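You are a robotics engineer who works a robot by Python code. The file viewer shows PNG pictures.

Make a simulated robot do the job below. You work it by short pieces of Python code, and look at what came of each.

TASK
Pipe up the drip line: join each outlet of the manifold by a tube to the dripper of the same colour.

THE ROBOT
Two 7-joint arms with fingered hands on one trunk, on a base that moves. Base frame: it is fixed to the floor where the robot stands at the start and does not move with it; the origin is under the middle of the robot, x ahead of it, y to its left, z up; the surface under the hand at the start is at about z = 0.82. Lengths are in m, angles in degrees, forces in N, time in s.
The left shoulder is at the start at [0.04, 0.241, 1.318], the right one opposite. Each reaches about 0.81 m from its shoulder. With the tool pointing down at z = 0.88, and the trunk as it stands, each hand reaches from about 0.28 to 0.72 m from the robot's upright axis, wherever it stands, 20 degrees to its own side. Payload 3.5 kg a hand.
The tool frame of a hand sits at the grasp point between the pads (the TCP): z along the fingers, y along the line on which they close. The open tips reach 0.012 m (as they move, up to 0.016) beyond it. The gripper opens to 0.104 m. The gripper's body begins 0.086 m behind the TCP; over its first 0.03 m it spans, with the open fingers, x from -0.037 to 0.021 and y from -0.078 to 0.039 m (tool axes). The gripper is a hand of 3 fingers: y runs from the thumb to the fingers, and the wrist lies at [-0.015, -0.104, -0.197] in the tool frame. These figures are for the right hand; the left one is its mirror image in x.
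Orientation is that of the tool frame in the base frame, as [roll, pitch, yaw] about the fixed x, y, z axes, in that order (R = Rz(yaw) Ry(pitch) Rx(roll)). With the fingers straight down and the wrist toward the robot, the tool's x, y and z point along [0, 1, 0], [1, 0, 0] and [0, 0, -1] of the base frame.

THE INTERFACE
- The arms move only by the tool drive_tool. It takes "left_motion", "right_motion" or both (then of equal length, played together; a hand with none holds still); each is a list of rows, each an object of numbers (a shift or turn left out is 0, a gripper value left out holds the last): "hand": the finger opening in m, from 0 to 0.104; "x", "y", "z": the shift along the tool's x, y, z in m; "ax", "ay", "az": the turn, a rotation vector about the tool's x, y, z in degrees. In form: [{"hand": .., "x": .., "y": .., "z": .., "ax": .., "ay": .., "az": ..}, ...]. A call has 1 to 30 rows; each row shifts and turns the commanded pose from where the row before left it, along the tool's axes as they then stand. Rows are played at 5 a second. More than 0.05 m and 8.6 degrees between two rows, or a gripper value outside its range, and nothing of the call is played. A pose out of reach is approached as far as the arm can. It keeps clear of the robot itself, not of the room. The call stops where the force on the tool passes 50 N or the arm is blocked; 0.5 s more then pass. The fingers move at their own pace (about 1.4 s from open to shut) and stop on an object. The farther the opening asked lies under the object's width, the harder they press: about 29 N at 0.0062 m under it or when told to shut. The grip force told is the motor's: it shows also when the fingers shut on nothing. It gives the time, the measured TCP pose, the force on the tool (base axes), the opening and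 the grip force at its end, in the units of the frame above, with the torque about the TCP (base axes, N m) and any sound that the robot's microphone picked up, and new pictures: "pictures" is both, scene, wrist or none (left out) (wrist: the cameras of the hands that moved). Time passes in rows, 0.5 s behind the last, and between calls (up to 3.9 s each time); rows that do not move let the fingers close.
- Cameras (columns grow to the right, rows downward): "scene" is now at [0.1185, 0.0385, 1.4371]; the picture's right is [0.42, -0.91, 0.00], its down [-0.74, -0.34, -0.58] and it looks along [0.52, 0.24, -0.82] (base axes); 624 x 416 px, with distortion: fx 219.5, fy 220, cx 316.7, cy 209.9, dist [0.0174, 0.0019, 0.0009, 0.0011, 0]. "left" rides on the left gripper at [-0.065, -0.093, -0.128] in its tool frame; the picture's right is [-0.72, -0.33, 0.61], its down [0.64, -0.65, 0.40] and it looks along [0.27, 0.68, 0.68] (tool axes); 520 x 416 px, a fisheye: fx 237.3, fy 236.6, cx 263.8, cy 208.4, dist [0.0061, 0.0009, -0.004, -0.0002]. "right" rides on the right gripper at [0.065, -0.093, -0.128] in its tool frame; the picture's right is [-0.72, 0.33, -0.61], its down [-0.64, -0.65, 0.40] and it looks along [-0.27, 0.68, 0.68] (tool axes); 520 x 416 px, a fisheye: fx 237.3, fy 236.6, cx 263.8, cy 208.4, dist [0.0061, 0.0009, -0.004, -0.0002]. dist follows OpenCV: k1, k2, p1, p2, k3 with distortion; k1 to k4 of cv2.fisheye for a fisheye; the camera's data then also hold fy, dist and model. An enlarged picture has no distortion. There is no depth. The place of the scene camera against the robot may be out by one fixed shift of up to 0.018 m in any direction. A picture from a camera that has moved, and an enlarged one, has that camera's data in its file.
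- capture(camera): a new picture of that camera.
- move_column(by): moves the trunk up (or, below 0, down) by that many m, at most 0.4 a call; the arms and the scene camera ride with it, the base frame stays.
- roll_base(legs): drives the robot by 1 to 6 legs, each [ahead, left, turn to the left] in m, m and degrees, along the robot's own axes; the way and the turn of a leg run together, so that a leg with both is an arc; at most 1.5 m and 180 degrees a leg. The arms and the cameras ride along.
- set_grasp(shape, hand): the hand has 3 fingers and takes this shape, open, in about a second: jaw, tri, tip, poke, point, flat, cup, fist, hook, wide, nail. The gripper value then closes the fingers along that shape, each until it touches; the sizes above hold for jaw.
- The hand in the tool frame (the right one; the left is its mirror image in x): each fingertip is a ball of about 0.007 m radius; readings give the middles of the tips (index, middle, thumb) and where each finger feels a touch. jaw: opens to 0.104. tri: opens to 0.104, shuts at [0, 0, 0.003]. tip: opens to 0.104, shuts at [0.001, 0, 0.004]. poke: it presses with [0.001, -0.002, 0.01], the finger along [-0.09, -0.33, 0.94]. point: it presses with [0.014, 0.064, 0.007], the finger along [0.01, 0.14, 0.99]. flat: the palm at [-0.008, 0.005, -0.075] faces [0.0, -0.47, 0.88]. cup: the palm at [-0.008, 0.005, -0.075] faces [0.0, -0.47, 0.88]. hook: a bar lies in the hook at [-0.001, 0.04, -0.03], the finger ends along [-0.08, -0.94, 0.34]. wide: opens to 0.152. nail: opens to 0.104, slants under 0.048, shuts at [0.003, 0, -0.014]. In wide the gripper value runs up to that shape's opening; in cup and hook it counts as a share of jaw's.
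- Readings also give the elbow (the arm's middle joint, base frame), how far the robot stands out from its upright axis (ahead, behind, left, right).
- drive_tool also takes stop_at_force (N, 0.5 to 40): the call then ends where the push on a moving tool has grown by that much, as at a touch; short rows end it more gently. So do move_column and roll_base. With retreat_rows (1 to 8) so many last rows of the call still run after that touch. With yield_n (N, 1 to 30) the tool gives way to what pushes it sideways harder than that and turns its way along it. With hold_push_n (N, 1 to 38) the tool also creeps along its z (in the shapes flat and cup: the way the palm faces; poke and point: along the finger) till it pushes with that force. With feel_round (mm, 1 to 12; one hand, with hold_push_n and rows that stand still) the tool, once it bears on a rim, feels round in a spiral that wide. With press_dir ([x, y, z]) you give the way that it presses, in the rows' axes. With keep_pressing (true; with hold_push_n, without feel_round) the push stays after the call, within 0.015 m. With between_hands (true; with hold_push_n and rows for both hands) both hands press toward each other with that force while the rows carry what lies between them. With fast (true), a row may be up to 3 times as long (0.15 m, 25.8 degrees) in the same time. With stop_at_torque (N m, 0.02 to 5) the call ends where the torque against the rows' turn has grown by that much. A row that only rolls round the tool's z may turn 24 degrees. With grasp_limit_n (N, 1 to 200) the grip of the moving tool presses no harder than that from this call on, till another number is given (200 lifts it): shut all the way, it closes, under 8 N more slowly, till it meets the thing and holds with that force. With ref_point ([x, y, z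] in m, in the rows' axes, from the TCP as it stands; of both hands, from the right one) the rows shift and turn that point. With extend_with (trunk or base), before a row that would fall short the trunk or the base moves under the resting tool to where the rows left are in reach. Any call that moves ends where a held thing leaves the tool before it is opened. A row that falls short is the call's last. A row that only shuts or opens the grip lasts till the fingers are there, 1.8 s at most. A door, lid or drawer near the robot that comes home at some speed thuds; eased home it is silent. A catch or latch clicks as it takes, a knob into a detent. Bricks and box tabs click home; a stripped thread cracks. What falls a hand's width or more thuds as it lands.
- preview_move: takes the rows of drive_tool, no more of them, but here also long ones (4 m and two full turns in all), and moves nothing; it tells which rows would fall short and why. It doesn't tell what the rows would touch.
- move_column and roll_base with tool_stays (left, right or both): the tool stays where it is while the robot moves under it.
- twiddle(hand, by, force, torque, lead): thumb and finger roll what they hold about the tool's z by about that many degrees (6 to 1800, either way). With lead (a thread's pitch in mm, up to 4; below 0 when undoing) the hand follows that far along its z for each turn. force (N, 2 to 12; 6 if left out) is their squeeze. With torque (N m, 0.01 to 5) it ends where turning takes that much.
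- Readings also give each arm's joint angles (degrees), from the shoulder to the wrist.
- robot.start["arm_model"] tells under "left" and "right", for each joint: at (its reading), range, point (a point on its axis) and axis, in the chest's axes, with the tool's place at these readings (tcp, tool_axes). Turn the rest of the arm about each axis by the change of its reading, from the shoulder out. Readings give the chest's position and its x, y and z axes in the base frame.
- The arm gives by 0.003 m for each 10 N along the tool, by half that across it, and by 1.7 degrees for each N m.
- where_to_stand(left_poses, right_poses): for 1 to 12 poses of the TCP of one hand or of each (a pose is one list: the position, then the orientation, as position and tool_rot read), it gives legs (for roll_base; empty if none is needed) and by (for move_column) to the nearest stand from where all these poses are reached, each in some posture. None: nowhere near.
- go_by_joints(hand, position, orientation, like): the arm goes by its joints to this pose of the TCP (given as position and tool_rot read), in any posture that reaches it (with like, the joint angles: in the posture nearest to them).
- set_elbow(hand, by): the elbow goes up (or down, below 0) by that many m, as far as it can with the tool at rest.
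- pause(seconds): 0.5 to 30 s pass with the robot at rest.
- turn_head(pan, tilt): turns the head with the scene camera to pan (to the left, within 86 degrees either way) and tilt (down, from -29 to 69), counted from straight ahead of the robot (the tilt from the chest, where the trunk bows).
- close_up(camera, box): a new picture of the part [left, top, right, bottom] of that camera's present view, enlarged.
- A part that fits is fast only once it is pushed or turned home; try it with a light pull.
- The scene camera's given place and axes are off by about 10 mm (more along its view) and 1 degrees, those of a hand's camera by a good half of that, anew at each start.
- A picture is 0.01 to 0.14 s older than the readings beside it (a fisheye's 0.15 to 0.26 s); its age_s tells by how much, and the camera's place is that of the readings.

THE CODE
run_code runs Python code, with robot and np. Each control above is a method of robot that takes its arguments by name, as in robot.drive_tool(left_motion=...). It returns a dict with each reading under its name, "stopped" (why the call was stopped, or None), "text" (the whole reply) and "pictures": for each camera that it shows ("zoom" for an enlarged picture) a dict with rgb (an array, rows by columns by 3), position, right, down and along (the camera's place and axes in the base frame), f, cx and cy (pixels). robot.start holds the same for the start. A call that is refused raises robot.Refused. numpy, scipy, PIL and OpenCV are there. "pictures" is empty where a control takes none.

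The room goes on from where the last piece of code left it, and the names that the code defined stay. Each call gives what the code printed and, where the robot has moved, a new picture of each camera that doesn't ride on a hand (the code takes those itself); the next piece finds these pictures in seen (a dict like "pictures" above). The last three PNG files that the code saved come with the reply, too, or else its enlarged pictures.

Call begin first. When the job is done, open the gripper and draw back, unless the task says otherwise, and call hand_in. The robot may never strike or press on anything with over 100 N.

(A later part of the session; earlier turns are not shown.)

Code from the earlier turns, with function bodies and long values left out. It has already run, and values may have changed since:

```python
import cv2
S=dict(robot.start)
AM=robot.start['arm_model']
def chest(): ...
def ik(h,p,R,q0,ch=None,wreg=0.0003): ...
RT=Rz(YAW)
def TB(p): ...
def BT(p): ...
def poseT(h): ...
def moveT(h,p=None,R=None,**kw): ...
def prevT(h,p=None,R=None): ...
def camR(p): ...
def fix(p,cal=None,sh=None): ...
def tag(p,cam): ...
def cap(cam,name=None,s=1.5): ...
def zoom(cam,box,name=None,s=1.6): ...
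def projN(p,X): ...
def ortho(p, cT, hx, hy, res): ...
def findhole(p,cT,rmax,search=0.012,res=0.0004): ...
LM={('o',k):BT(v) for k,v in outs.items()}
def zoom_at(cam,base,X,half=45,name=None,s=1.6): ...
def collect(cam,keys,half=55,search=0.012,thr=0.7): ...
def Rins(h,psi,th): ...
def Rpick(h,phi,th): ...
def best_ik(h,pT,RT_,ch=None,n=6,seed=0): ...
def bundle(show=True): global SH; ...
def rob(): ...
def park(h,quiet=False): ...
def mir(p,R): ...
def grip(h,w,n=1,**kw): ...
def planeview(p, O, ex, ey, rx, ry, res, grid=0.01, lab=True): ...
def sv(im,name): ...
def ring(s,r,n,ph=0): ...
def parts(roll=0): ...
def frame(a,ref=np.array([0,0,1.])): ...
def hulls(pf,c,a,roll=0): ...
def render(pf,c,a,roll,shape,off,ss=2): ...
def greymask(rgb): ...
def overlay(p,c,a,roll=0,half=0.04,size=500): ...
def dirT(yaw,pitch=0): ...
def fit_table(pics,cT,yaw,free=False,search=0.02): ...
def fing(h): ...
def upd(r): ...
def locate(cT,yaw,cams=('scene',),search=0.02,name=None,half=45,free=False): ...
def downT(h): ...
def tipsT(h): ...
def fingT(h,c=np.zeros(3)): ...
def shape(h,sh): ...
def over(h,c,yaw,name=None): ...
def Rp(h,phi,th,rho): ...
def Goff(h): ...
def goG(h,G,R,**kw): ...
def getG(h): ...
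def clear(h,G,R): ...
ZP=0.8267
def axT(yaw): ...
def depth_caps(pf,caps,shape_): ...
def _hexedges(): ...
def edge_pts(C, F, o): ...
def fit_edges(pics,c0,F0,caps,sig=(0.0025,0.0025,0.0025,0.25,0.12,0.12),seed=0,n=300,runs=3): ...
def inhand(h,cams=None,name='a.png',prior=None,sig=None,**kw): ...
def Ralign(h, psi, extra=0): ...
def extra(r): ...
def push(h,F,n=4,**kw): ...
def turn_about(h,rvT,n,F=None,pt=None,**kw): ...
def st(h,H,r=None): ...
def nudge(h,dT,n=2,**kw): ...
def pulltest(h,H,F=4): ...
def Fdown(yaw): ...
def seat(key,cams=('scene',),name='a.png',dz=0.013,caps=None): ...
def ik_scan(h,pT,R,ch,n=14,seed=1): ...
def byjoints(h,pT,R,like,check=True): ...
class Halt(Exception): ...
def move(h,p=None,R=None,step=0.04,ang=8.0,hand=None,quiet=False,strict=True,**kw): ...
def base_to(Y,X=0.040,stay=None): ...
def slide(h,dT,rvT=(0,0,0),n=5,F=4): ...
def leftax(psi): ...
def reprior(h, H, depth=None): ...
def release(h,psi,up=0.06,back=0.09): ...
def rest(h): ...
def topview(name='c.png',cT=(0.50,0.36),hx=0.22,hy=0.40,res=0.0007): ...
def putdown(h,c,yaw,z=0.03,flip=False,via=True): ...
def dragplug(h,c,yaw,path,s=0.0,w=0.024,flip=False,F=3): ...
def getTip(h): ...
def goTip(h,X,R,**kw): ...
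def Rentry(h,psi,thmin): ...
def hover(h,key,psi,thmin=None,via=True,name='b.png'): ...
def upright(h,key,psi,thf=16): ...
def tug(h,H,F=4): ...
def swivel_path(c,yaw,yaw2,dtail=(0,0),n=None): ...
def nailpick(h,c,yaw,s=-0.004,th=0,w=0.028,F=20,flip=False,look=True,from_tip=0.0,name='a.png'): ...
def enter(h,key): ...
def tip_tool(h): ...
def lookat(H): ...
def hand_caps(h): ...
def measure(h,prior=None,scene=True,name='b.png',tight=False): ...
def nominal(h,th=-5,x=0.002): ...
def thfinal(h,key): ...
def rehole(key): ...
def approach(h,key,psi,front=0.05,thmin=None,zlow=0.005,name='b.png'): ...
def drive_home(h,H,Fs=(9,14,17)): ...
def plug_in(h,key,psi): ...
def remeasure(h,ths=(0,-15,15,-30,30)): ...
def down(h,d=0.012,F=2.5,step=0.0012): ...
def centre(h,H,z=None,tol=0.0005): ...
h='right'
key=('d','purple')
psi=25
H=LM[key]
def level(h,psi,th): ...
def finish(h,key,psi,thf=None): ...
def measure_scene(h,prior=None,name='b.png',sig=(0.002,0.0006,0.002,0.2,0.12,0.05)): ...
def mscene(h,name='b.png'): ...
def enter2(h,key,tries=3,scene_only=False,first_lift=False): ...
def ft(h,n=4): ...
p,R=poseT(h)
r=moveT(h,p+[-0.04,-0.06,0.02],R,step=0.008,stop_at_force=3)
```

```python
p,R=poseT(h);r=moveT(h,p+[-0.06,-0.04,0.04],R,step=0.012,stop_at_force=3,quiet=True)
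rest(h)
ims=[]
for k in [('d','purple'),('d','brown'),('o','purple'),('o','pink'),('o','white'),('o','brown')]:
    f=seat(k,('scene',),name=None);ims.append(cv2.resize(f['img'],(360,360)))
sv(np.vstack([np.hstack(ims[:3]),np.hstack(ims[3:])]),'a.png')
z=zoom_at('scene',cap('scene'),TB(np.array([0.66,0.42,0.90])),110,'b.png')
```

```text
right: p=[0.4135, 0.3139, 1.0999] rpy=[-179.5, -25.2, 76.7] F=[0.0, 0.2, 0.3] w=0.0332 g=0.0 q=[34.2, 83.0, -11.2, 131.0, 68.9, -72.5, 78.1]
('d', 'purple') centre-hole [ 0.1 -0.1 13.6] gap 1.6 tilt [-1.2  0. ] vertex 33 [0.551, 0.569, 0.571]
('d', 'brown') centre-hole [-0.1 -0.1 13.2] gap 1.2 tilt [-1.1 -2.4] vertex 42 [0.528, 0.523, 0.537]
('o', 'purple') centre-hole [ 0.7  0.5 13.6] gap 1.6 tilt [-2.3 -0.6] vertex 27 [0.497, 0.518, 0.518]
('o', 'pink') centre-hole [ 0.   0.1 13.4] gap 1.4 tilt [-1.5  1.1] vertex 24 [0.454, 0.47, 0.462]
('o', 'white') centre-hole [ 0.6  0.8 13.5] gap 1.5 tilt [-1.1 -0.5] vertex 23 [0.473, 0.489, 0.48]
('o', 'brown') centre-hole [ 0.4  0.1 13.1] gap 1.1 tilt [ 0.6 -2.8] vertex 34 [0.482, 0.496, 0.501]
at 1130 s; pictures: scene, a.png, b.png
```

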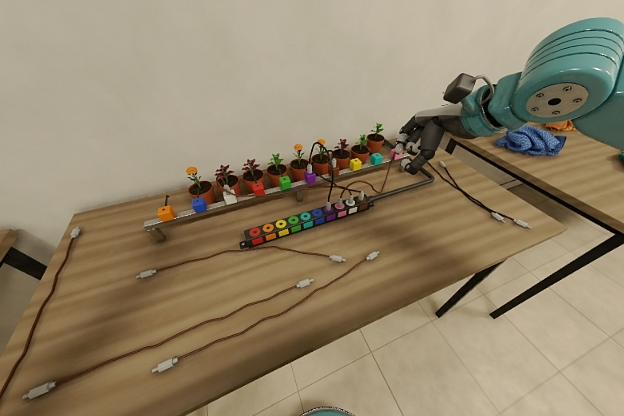

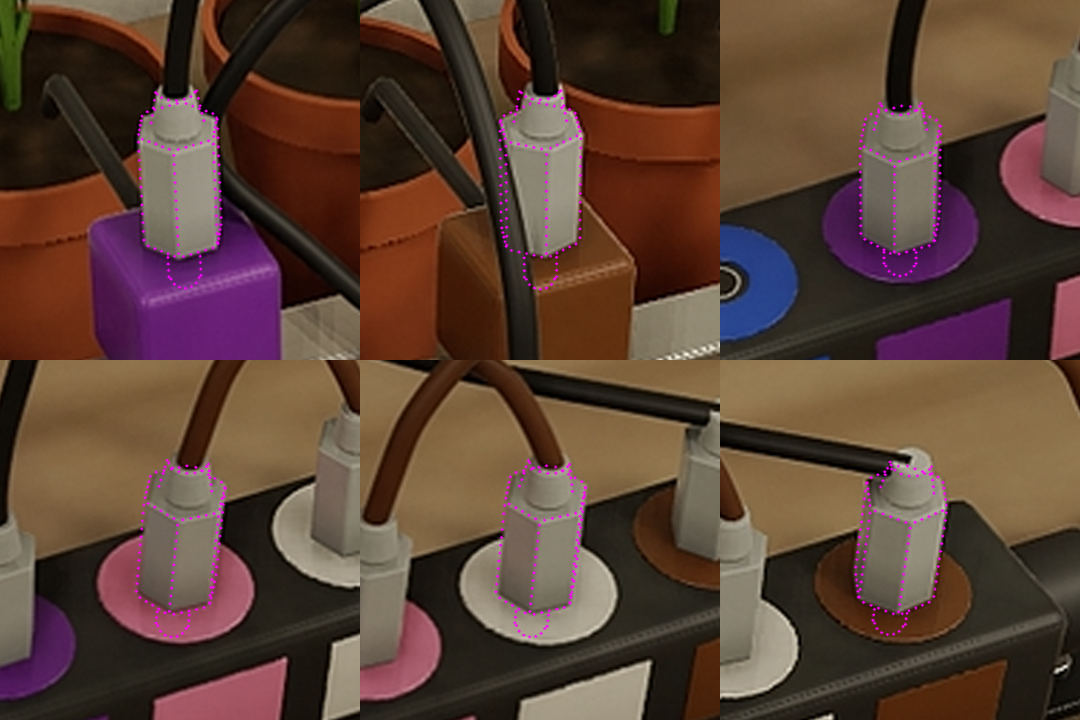

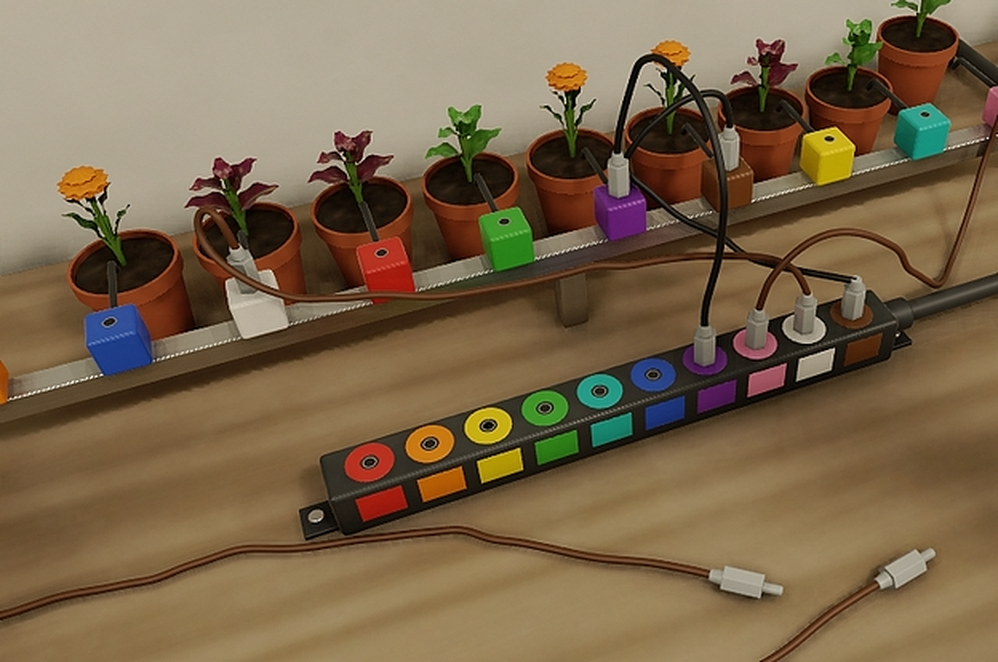

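```python
fL=locate([0.615,0.80],90,name='a.png');fR=locate([0.47,0.335],-130,name='b.png')
c0,C0=chest();cT=BT(c0)
for Yb in(0.1,0.0,-0.1,-0.2):
    ch=(TB([0.06,Yb,cT[2]]),C0)
    for phi in(200,215,230):
        o=best_ik('left',np.array([fR['c'][0],fR['c'][1],ZP-0.012]),Rpick('left',phi,0),ch,n=4)
        print(Yb,phi,max(o,key=lambda q:q[0]) if o else None)
```

```text
plug [0.6257 0.8018 0.8267] yaw 88.2 score 0.76
plug [0.4708 0.3344 0.8267] yaw -128.5 score 0.88
0.1 200 (1.000000053120118, array([ 30., -20.,   3.,  83., 122., 114., -84.]), array([0.22, 0.24, 0.96]))
0.1 215 None
0.1 230 None
0.0 200 (1.0005943767742878, array([ 29.,  -6.,   5.,  87., 133., 114., -90.]), array([0.22, 0.21, 0.95]))
0.0 215 (1.0000003148505527, array([  64.,   37.,  -77.,   79.,   57., -114.,  166.]), array([0.3 , 0.4 , 1.08]))
0.0 230 (1.0015241689357595, array([101., -19., 146.,  72.,  18.,  59., -49.]), array([0.37, 0.16, 1.21]))
-0.1 200 (1.0003425789937523, array([ 29.,  13.,   2.,  84., 153., 114., -87.]), array([0.22, 0.21, 0.96]))
-0.1 215 (7.897014173058096, array([ 99., -12., 139.,  76.,  18.,  45., -69.]), array([0.38, 0.09, 1.21]))
-0.1 230 (10.430426692467103, array([ 92., -13., 127.,  66.,  34.,  61., -67.]), array([0.38, 0.1 , 1.17]))
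-0.2 200 (13.160692104948737, array([ 96.,  -2., 134.,  74.,  22.,  31., -93.]), array([0.38, 0.05, 1.19]))
-0.2 215 (15.02581718548391, array([  74.,   -8.,   94.,   64., -110.,  -63.,   80.]), array([0.36, 0.03, 1.1 ]))
-0.2 230 (21.65182182096887, array([  73.,   -1.,   89.,   51., -109.,  -77.,   97.]), array([0.36, 0.06, 1.09]))
at 1130 s; pictures: a.png, b.png
```

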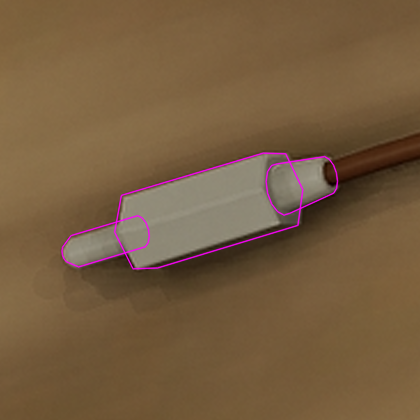

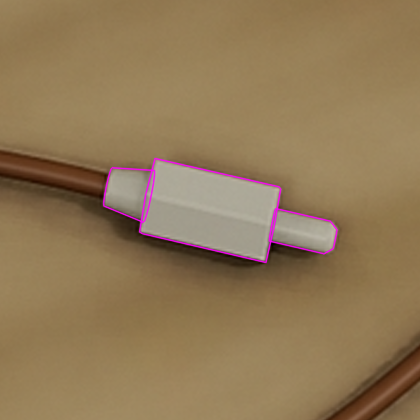

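```python
h='right';key=('d','blue');psi=25
base_to(0.72,0.06);lookat(np.array([0.5,0.4,0]))
f=locate(fR['c'],fR['yaw'])
nailpick(h,f['c'],f['yaw'],s=-0.0055,F=14)
goG(h,getG(h)+[0.0,0.01,0.07],poseT(h)[1],step=0.015,quiet=True)
goG(h,[0.52,0.45,0.95],Rins(h,15,45),step=0.02,ang=6)
measure(h,prior=nominal(h),scene=False)
base_to(0.88,0.06);lookat(LM[key])
z=zoom_at('scene',cap('scene'),TB(np.array([0.66,0.65,0.90])),100,'c.png')
```

```text
base (array([0.0594, 0.7207, 1.2167]), np.float64(0.008116317370205905))
plug [0.4713 0.3331 0.8267] yaw -128.8 score 0.47
plug [0.4703 0.3364 0.8267] yaw -128.1 score 0.82
  w 0.0283 g 0.1 F [0.4, 0.4, 1.9] | idx [20.7, -6.8, 1.1] [19.5, -2.3, -5.7] | mid  None | th [-13.6, 18.6, 2.4] None
  w 0.0091 g 13.9 F [-0.3, -0.2, -0.3] | idx [8.7, -5.0, -1.4] [5.9, -2.2, 0.3] | mid  None | th [-10.1, 8.6, 0.8] [-5.7, 5.9, -1.0]
right: p=[0.4257, 0.5538, 0.9378] rpy=[-180.0, -44.9, 26.8] F=[-0.4, 0.1, 0.1] w=0.0087 g=14.1 q=[24.7, 35.2, -36.1, 124.9, -13.3, -97.8, 126.9]
in hand [ -6.4  -1.2 -13.3] theta -10.4 side -2.3 [0.516, 0.516, 0.515, 0.514] 
base (array([0.0612, 0.8782, 1.2184]), np.float64(0.0907272711731224))
at 1155 s; pictures: scene, a.png, b.png, c.png
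```

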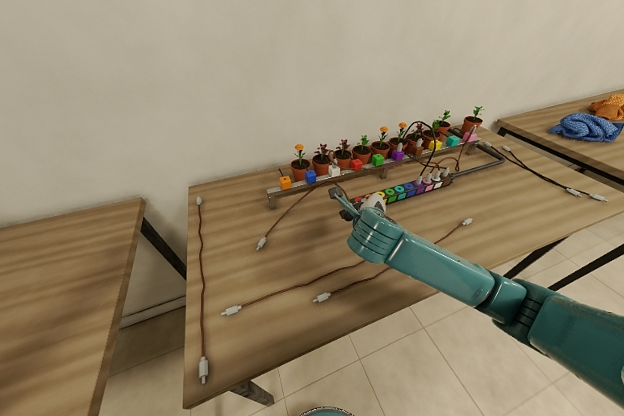

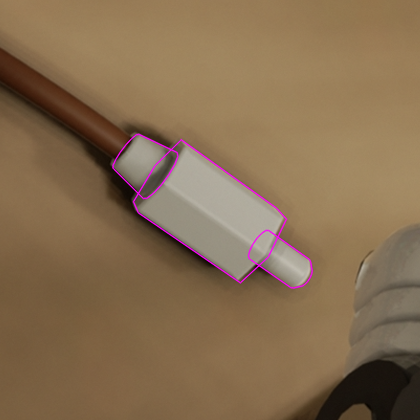

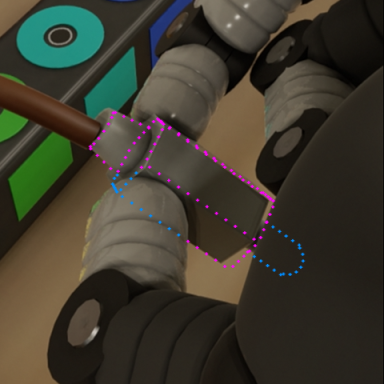

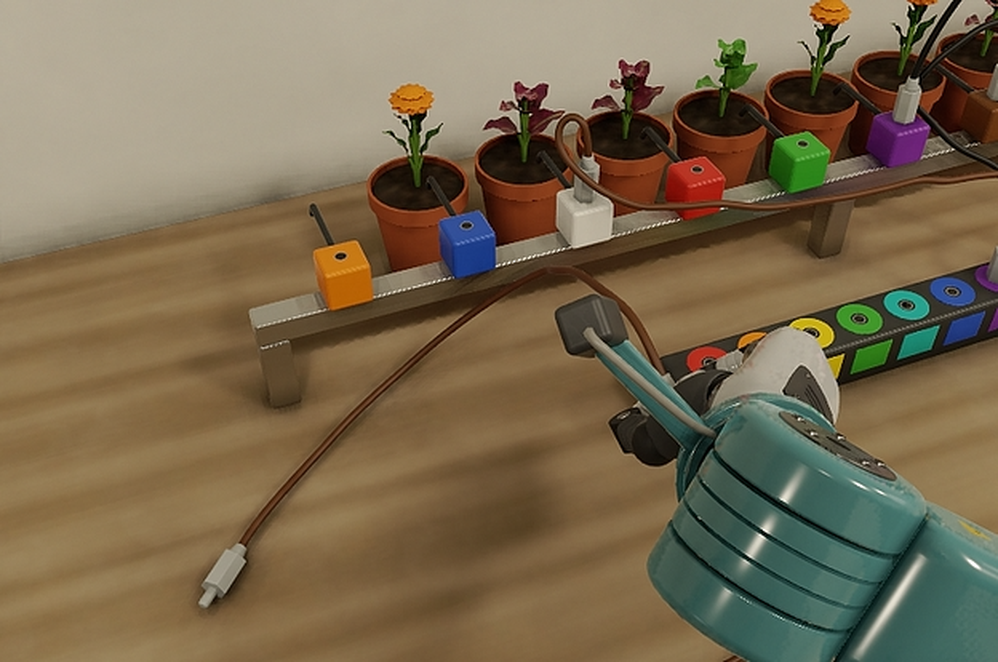

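```python
H=LM[key];rehole(key)
goG(h,[0.60,0.63,1.0],Rins(h,psi,20),step=0.02,ang=6,quiet=True)
approach(h,key,psi,front=0.035)
z=zoom_at('scene',cap('scene'),TB(np.array([0.68,0.68,0.92])),80,'a.png')
```

```text
hole ('d', 'blue') [0.8 0.3 0. ] 0.89
hole ('d', 'blue') [0.3 0.  0. ] 0.89
in hand [ -4.2  -1.4 -13.8] theta -4.8 side -2.8 [0.54, 0.54, 0.54, 0.539] 
in hand [ -4.1  -0.6 -14. ] theta -4.3 side -0.9 [0.502, 0.5, 0.5, 0.497]  scene off [-0.1 -2.5  1.1] [0.51, 0.509]
  tip-hole [ 1.7 -3.8  5.6] tilt [-5.8 -4.7] F [ 0.  -0.4 -0.4]  g 14.2 touch x-x 
  q [37.5, 9.7, -21.0, 64.5, -67.8, -26.3, 172.4] elbow [0.2557 0.5978 0.9705]
at 1165 s; pictures: scene, b.png, a.png
```

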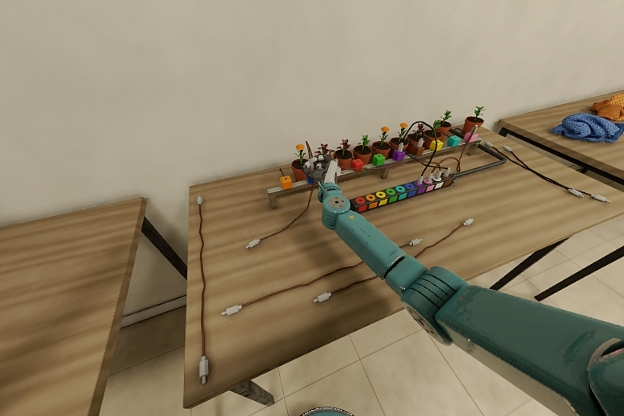

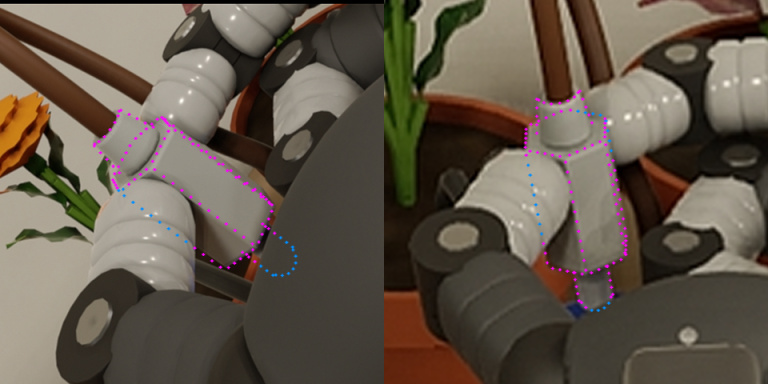

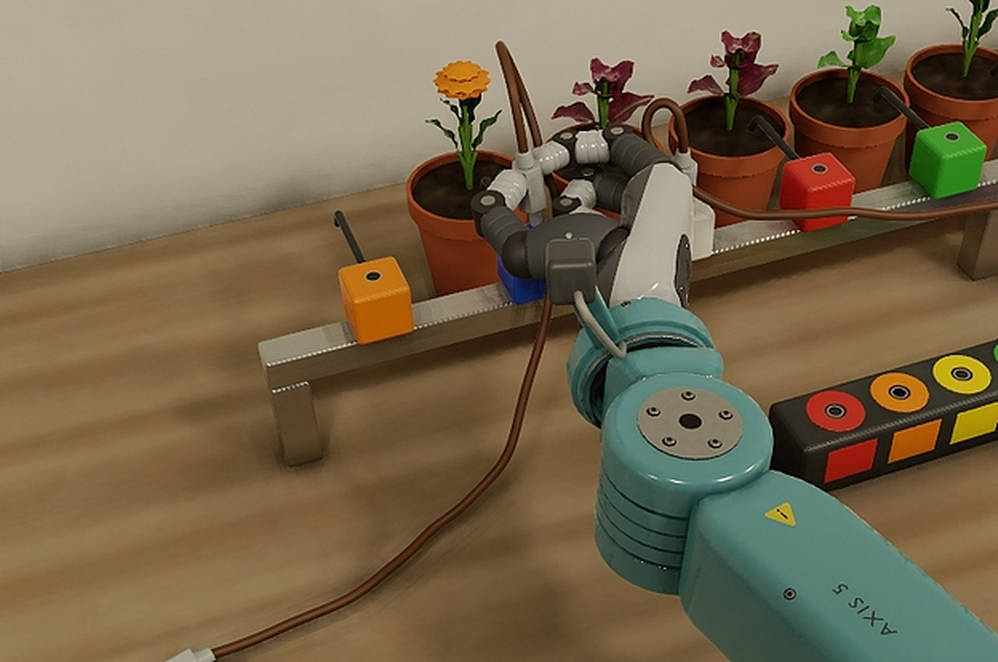

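```python
print(AM[h]['range'])
ok=enter2(h,key,tries=3);print(ok)
if ok: ok=finish(h,key,psi,thf=12)
f=seat(key,('scene',))
```

```text
[[-66.0, 170.0], [-23.0, 147.0], [-147.0, 147.0], [2.0, 144.0], [-164.0, 164.0], [-115.0, 115.0], [-172.0, 172.0]]
  tip-hole [0.4 1.7 2.4] tilt [-5.8 -4.7] F [ 0.6 -0.1  0.3]  g 14.0 touch x-x 
  tip-hole [ 0.2  1.4 -5.6] tilt [-5.7 -4.6] F [-0.4 -0.4  4.1]  lever mm [7. 8.] g 14.2 touch x-x 
in hand [ -1.7  -0.6 -14.9] theta -4.3 side 1.8 [0.41, 0.41, 0.41, 0.409]  scene off [ 0.3 -1.8  1.2] [0.488, 0.488]
  tip-hole [ 0.4  0.9 -3. ] tilt [-4.6 -7.1] F [-0.4 -0.4  4.1]  lever mm [7. 8.] g 14.2 touch x-x 
True
  tip-hole [-1.3 -2.3 -1.5] tilt [-6.9 -8.5] F [1.7 0.2 4.4]  lever mm [2. 5.] g 13.9 touch x-x 
  tip-hole [ 0.9  1.4 -3. ] tilt [0. 0.] F [2.9 0.1 3.4]  lever mm [-10.   1.] g 14.4 touch x-x 
  tip-hole [ 1.6  2.1 -4.6] tilt [0.2 0.2] F [3.9 0.1 9.2]  lever mm [-2.  2.] g 25.1 touch x-x 
  tip-hole [ 1.4  2.3 -7.2] tilt [0.4 0. ] F [ 3.  -1.7 13.2]  lever mm [-1.  5.] g 25.5 touch x-x 
  tip-hole [  1.7   0.9 -11.1] tilt [0.5 0.1] F [ 5.4 -1.9 15.5]  lever mm [-6.  2.] g 25.2 touch x-x 
   >> heard: snap
SNAP
('d', 'blue') centre-hole [ 0.5  1.3 12.6] gap 0.6 tilt [ 0.2 -2. ] vertex 40 [0.306, 0.341, 0.353]
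at 1178 s; pictures: scene, b.png, a.png
```

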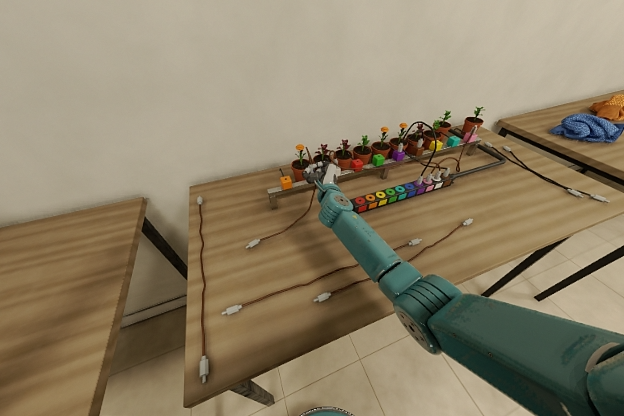

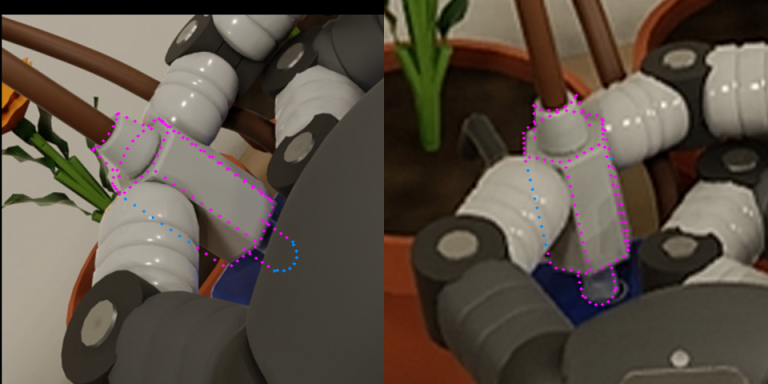

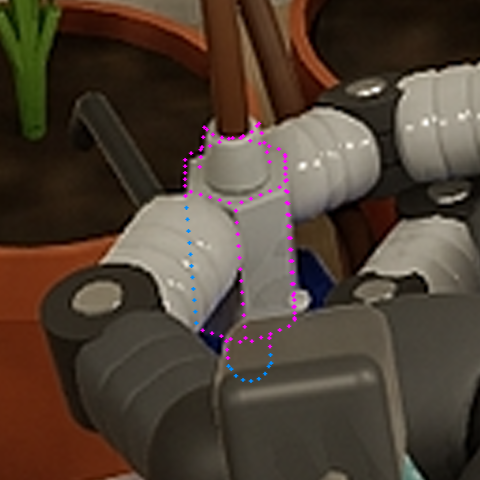

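```python
release(h,psi);rest(h);seat(key,('scene',));seat(('d','white'),('scene',),name=None)
base_to(0.50,0.06);lookat(np.array([0.6,0.7,0]))
topview('c.png',(0.55,0.65),0.27,0.45,0.0008)
```

```text
right: p=[0.3449, 0.6338, 1.1007] rpy=[179.8, -24.9, 77.0] F=[0.0, -0.2, -0.4] w=0.0323 g=0.0 q=[32.5, 84.1, -9.9, 131.7, 68.5, -71.6, 78.8]
('d', 'blue') centre-hole [ 0.1  0.4 12.2] gap 0.2 tilt [ 1.5 -1.7] vertex 36 [0.568, 0.579, 0.586]
('d', 'white') centre-hole [ 0.3  0.5 11.9] gap -0.1 tilt [0.9 0.7] vertex 12 [0.391, 0.392, 0.368]
base (array([0.0607, 0.5001, 1.217 ]), np.float64(0.17333824173101675))
at 1190 s; pictures: scene, a.png, c.png
```

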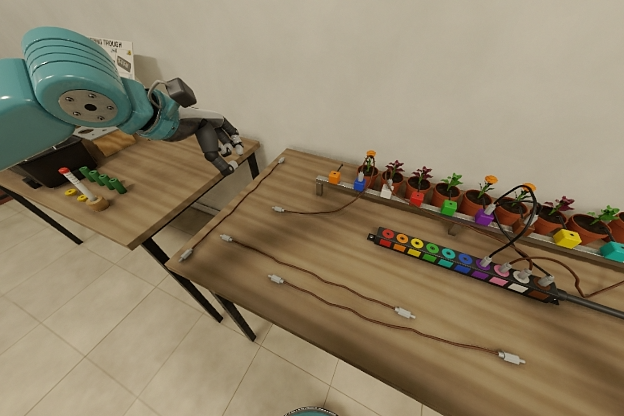

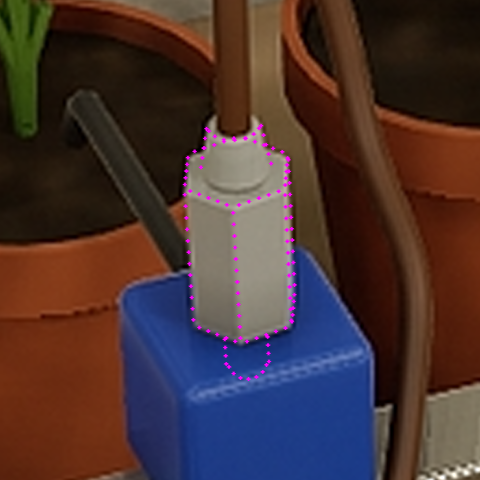

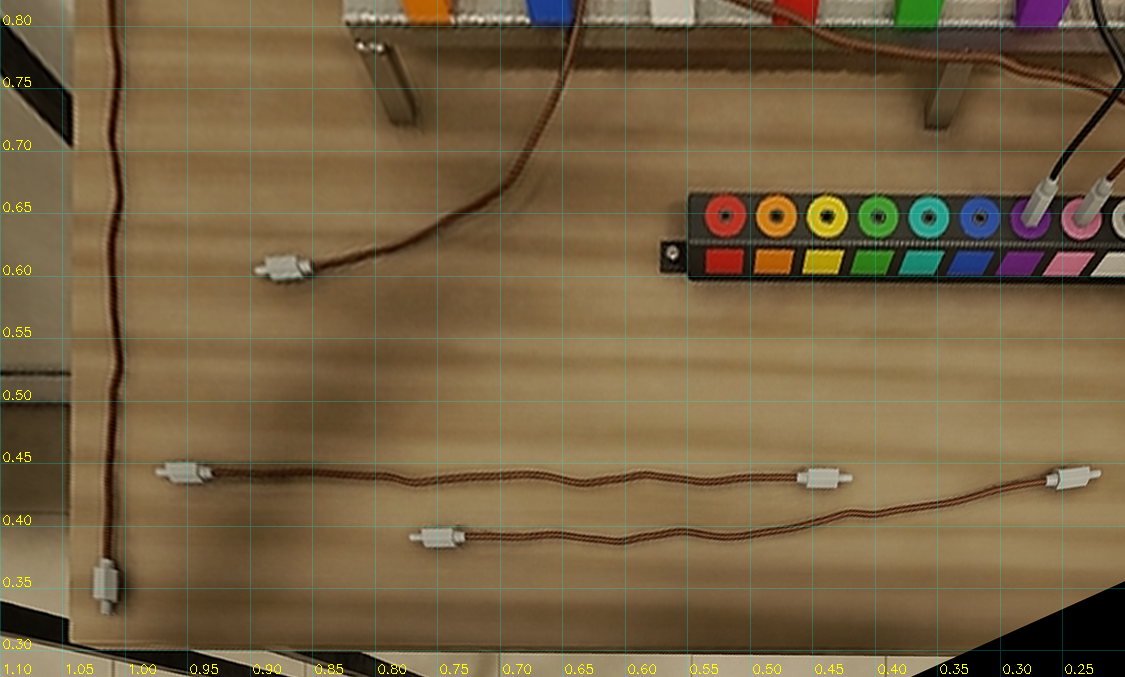

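```python
h='left';key=('o','blue');psi=-25
f=locate([0.607,0.873],92)
nailpick(h,f['c'],f['yaw'],s=-0.0055,F=14)
goG(h,getG(h)+[-0.01,-0.02,0.07],poseT(h)[1],step=0.015,quiet=True)
goG(h,[0.53,0.74,0.99],Rins(h,-45,35),step=0.02,ang=6)
base_to(0.30,0.06)
lookat(np.array([0.6,0.55,0]))
measure(h,prior=nominal(h),scene=False)
z=zoom_at('scene',cap('scene'),TB(np.array([0.64,0.56,0.92])),90,'c.png')
```

```text
plug [0.6057 0.8711 0.8267] yaw 93.9 score 0.71
plug [0.6065 0.8697 0.8267] yaw 95.5 score 0.79
  w 0.029 g 0.1 F [-0.1, -0.4, 0.7] | idx [19.3, -3.3, -0.2] [16.0, -8.4, -7.0] | mid  None | th [-22.9, -7.7, 1.2] None
  w 0.009 g 14.1 F [-1.0, 0.2, 0.3] | idx [9.9, -1.2, -1.0] [5.5, -1.3, 0.2] | mid  None | th [-13.7, -0.8, 0.8] [-7.4, -1.8, -0.5]
left: p=[0.3733, 0.8281, 0.9801] rpy=[-179.9, 55.2, 147.4] F=[0.2, 0.2, -0.3] w=0.0088 g=13.5 q=[9.9, 33.7, -11.6, 129.8, 8.5, -63.9, 97.7]
base (array([0.06  , 0.2994, 1.2191]), np.float64(0.16648203447010523))
in hand [  1.3  -0.8 -15.8] theta -7.3 side -2.4 [0.589, 0.589, 0.589, 0.589]
at 1215 s; pictures: scene, a.png, b.png, c.png
```

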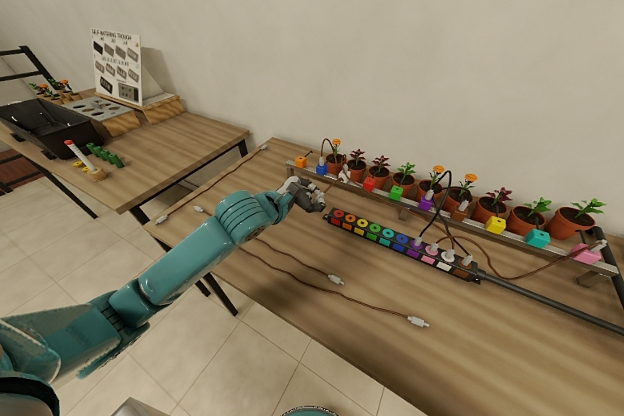

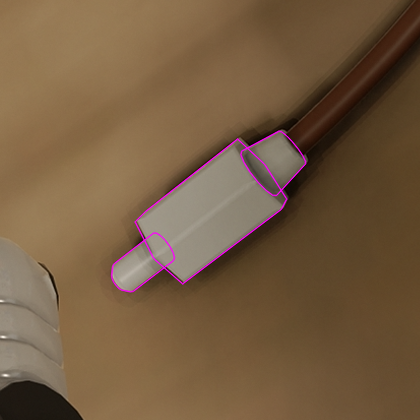

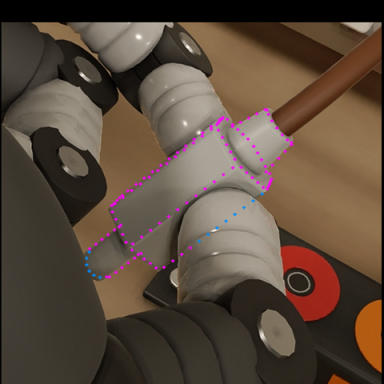

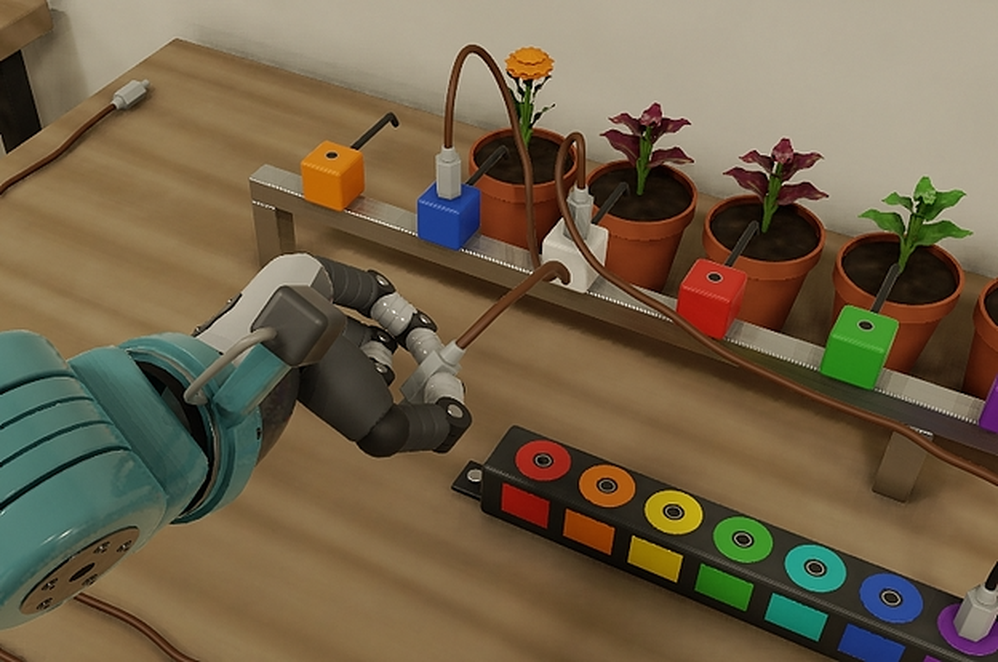

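```python
base_to(0.09,0.06);H=LM[key]
approach(h,key,psi)
z=zoom_at('scene',cap('scene'),TB(np.array([0.65,0.42,0.92])),85,'a.png')
```

```text
base (array([0.0587, 0.0868, 1.2183]), np.float64(0.10765163927405297))
hole ('o', 'blue') [-1.1  0.   0. ] 0.89
in hand [  0.5  -0.4 -16. ] theta -9.3 side -1.9 [0.559, 0.559, 0.559, 0.559] 
in hand [  1.3  -0.3 -17.7] theta -10.1 side -0.2 [0.533, 0.533, 0.533, 0.533]  scene off [ 1.  -0.8  0.5] [0.522, 0.521]
  tip-hole [-2.  -0.2  5.9] tilt [-14.5   8.8] F [ 0.9  0.3 -0.2]  g 14.3 touch x-x 
  q [12.2, -0.3, -2.9, 85.0, -71.2, -15.7, 155.8] elbow [0.1347 0.327  0.9198]
at 1226 s; pictures: scene, b.png, a.png
```

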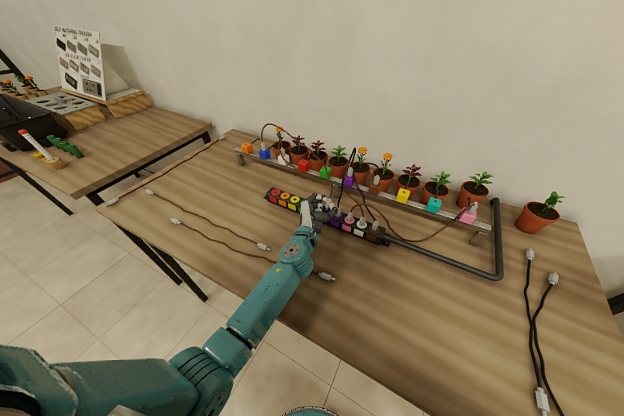

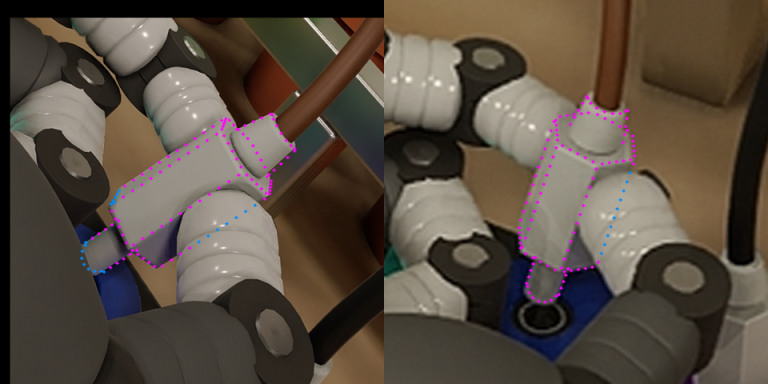

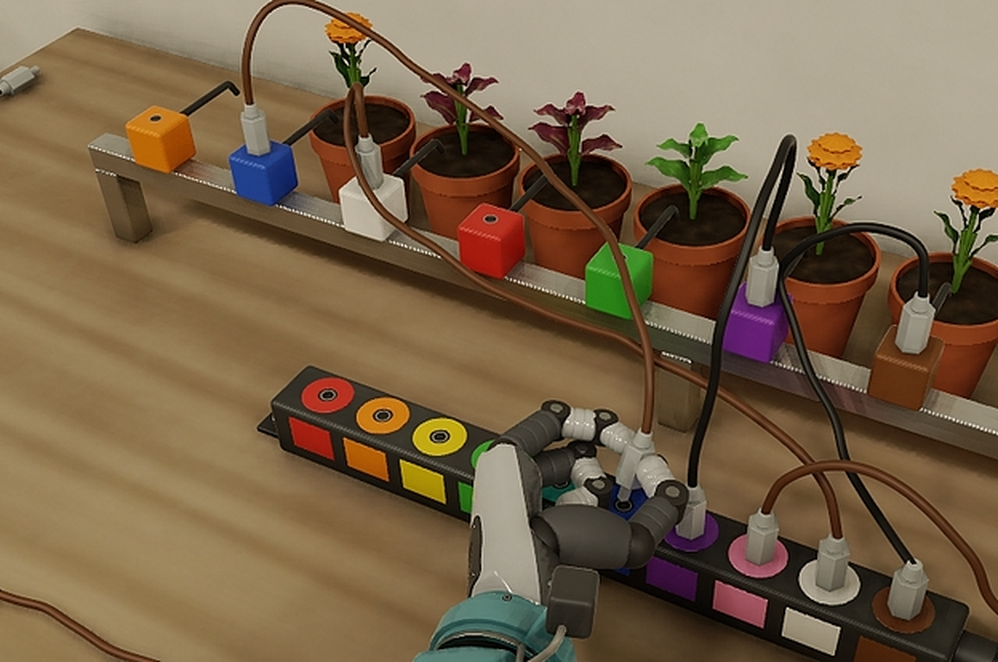

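```python
ok=enter2(h,key,tries=3);print(ok)
if ok: ok=finish(h,key,psi,thf=18)
f=seat(key,('scene',))
```

```text
tip-hole [-0.1  0.   1.3] tilt [-14.7   8.8] F [-5.   2.8  1. ]  g 14.4 touch x-x 
  tip-hole [-0.2  1.  -1.2] tilt [-14.5   8.6] F [-4.1  2.4  3.6]  lever mm [ 28. -30.] g 13.9 touch x-x 
in hand [  1.   -1.7 -13.5] theta -12.0 side -6.0 [0.52, 0.519, 0.519, 0.307]  scene off [0.  1.2 0.6] [0.52, 0.515]
  tip-hole [ 0.3 -1.8 -1.2] tilt [-18.6   4.1] F [-4.1  2.4  3.6]  lever mm [ 27. -27.] g 13.9 touch x-x 
in hand [  1.1  -1.2 -14.1] theta -14.2 side -5.5 [0.558, 0.558, 0.558, 0.558]  scene off [-0.2  0.4 -0.1] [0.514, 0.514]
  tip-hole [-0.5 -1.3  0.3] tilt [-20.4   5.6] F [-3.3  2.  -0.8]  g 13.8 touch x-x 
  tip-hole [1.4 0.6 1.4] tilt [-20.3   5.6] F [-4.7  2.8  2.2]  g 13.7 touch x-x 
  tip-hole [ 1.4 -0.1 -1.9] tilt [-20.3   5.3] F [-4.1  3.8  3.9]  lever mm [ 22. -30.] g 14.2 touch x-x 
in hand [  0.9  -0.1 -15.5] theta -17.6 side -4.0 [0.534, 0.534, 0.533, 0.532]  scene off [0.5 0.2 0.5] [0.46, 0.459]
  tip-hole [ 0.4  2.4 -0.4] tilt [-22.5   8. ] F [-4.1  3.8  3.9]  lever mm [ 21. -31.] g 14.2 touch x-x 
in hand [  2.9  -1.1 -14.8] theta -19.4 side -1.2 [0.492, 0.471, 0.468, 0.467]  scene off [1.1 1.3 1.6] [0.401, 0.401]
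  tip-hole [0.2 3.7 1.8] tilt [-22.9  11.3] F [-3.   2.4  0. ]  g 14.5 touch x-x 
  tip-hole [-0.4 -0.8  3.1] tilt [-22.9  11.3] F [-4.5  8.  -1.1]  g 14.1 touch x-x 
  tip-hole [-2.   0.7 -0.6] tilt [-22.8  11.3] F [-2.5  1.8  1.6]  g 14.2 touch x-x 
in hand [  2.8  -0.2 -14.3] theta -12.9 side -2.0 [0.534, 0.529, 0.526, 0.525]  scene off [0.5 0.5 0.7] [0.532, 0.531]
  tip-hole [ 0.3 -0.8 -2.4] tilt [-17.7   7.9] F [-2.5  1.8  1.6]  g 14.2 touch x-x 
False
('o', 'blue') centre-hole [-0.3  1.5 13.9] gap 1.9 tilt [-3.3 -0.1] vertex 19 [0.232, 0.241, 0.232]
at 1242 s; pictures: scene, b.png, a.png
```

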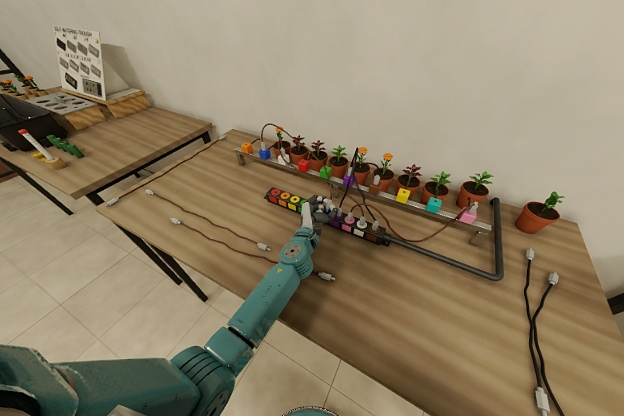

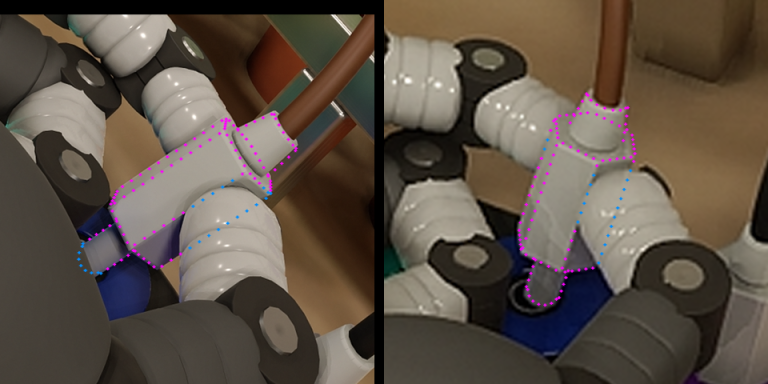

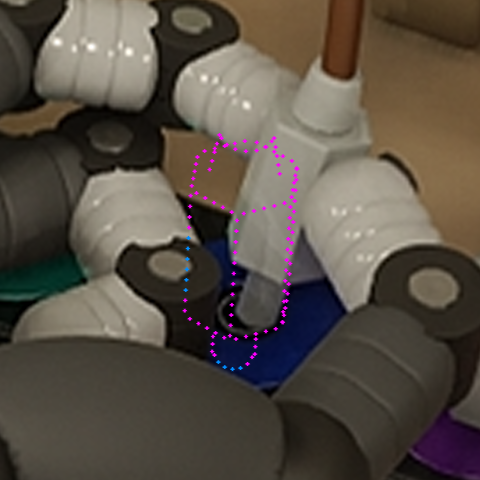

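```python
nudge(h,[-0.002,0.002,0.006],2);st(h,H)
psi=-37
R=Rins(h,psi,5)
for R_ in(Rins(h,-37,5),Rins(h,-37,18)):
    q,e,a=ik(h,TB(poseT(h)[0]),RT@R_,np.array(S[h+'_joint angles']));print(q.round(0),e,a)
r=goTip(h,H+[0,0,0.006],R,step=0.004,ang=3,stop_at_force=3,quiet=True);upd(robot.pause(seconds=0.5))
measure(h,tight=True);st(h,H,r);print(S[h+'_joint angles'],S[h+'_fingertips'])
```

```text
tip-hole [-0.1 -0.1  3.2] tilt [-17.7   7.9] F [-1.4 -0.4 -0.3]  g 14.0 touch x-x 
[ 14.  11.  -9.  83. -61.  -7. 160.] 6.550921559701348e-08 5.158897614106283e-05
[ 19.  27. -26.  91. -28. -29. 139.] 7.703807412006752e-07 0.00019147606520862002
in hand [  2.9  -0.1 -14.4] theta -14.8 side -3.5 [0.535, 0.535, 0.533, 0.526]  scene off [1.  0.7 1.2] [0.514, 0.514]
  tip-hole [-2.  -1.1  6.9] tilt [-17.8   8.8] F [ 0.1 -0.  -0.3]  g 14.0 touch x-x 
[13.0, 12.0, -9.8, 84.9, -55.3, -9.3, 155.5] [[-0.0043, 0.0108, -0.0139], [0.0089, -0.0023, -0.0589], [-0.0037, -0.0127, -0.0147]]
at 1244 s; pictures: scene, b.png
```

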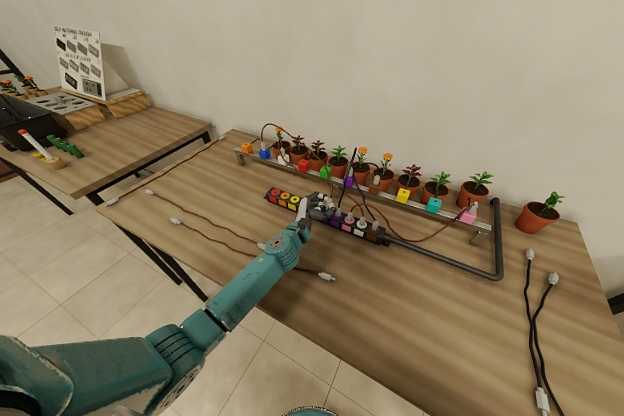

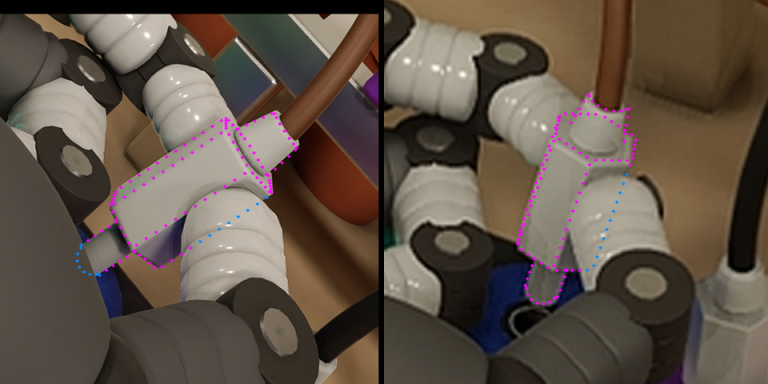

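```python
R=Rins(h,psi,2.5)
r=goTip(h,H+[0,0,0.005],R,step=0.004,ang=3,stop_at_force=3,quiet=True);upd(robot.pause(seconds=0.5));st(h,H,r)
ok=enter2(h,key,tries=1);print(ok)
```

```text
tip-hole [-1.1  0.2  3.2] tilt [-15.6   7.2] F [0.7 0.4 0. ]  g 14.0 touch x-x 
  tip-hole [ 1.5 -1.1  1.8] tilt [-15.6   7.4] F [ 0.2 -0.1 -0.4]  g 14.2 touch x-x 
  tip-hole [ 1.2 -0.5 -4.9] tilt [-15.6   7.4] F [1.2 0.4 5.2]  lever mm [-1. -3.] g 14.1 touch x-x 
in hand [  3.1  -0.7 -13.7] theta -16.9 side -0.7 [0.55, 0.549, 0.549, 0.549]  scene off [0.7 1.3 1.1] [0.502, 0.502]
  tip-hole [ 1.1  0.7 -4.9] tilt [-15.6  10.9] F [1.2 0.4 5.2]  lever mm [-1. -4.] g 14.1 touch x-x 
True
at 1251 s; pictures: scene, b.png
```

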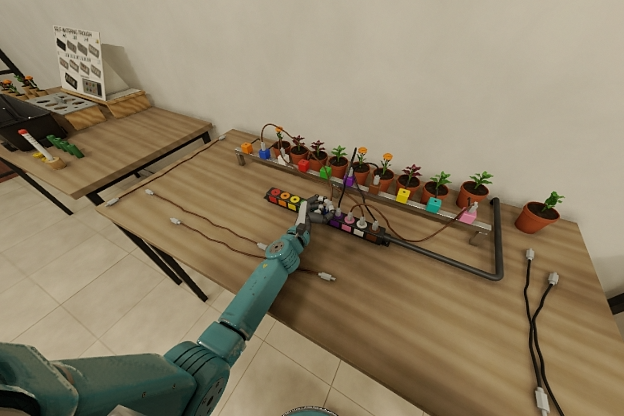

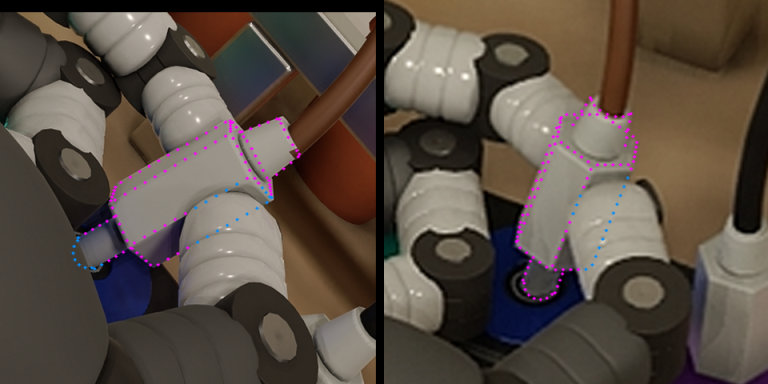

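```python
ok=finish(h,key,psi,thf=18)
f=seat(key,('scene',))
```

```text
tip-hole [-3.1  3.3 -4.6] tilt [-18.7  13.4] F [ 3.4 -0.   3.1]  lever mm [ -5. -17.] g 13.9 touch x-x 
  tip-hole [ 2.6 -1.6 -8.1] tilt [ 0. -0.] F [ 3.6 -1.3  4.4]  lever mm [-15.   6.] g 14.1 touch x-x 
  tip-hole [  5.8  -1.3 -11. ] tilt [0.2 0.2] F [3.4 0.1 7.6]  lever mm [0. 3.] g 24.8 touch x-x 
  tip-hole [  4.4  -2.2 -14.2] tilt [0.2 0.3] F [ 2.8  0.8 11.3]  lever mm [0. 3.] g 24.7 touch xxx 
  tip-hole [  5.5  -1.4 -16.5] tilt [0.4 0.5] F [ 2.3 -0.9 16.6]  lever mm [-2. 13.] g 25.3 touch xxx 
   >> heard: snap
SNAP
('o', 'blue') centre-hole [ 0.4 -0.8 12.5] gap 0.5 tilt [-0.8  3.8] vertex 23 [0.375, 0.399, 0.39]
at 1259 s; pictures: scene, a.png
```

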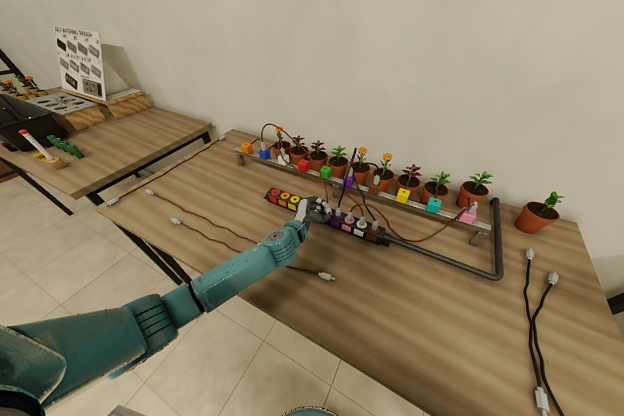

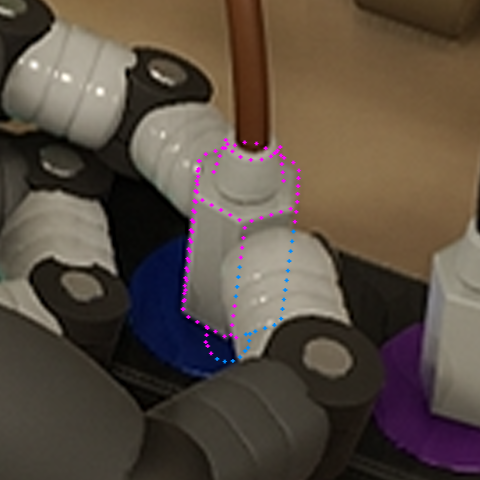

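```python
release(h,psi);rest(h)
def seats(keys,name='a.png'):
    ims=[]
    for k in keys:
        f=seat(k,('scene',),name=None);ims.append(cv2.resize(f['img'],(300,300)))
    while len(ims)%4 and len(ims)>4: ims.append(ims[0]*0)
    sv(np.vstack([np.hstack(ims[i:i+4]) for i in range(0,len(ims),4)]),name)
seats([('o','blue'),('o','purple'),('o','pink'),('d','blue')])
z=zoom_at('scene',cap('scene'),TB(np.array([0.65,0.32,0.90])),120,'b.png')
```

```text
left: p=[0.3723, 0.505, 1.0999] rpy=[179.9, 24.9, 127.1] F=[-0.3, 0.2, -0.1] w=0.0328 g=0.0 q=[38.1, 84.6, -16.3, 131.2, 68.4, -70.6, 79.1]
('o', 'blue') centre-hole [ 0.1 -0.2 11.5] gap -0.5 tilt [-2.3  1.4] vertex 20 [0.496, 0.508, 0.499]
('o', 'purple') centre-hole [ 0.2 -0.4 12.4] gap 0.4 tilt [2.4 2.9] vertex 34 [0.49, 0.505, 0.51]
('o', 'pink') centre-hole [-0.1 -0.1 10.5] gap -1.5 tilt [0.6 1.2] vertex 24 [0.431, 0.447, 0.44]
('d', 'blue') centre-hole [-1.3  1.3 11.3] gap -0.7 tilt [-1.6  0.3] vertex 40 [0.461, 0.458, 0.468]
at 1268 s; pictures: scene, a.png, b.png
```

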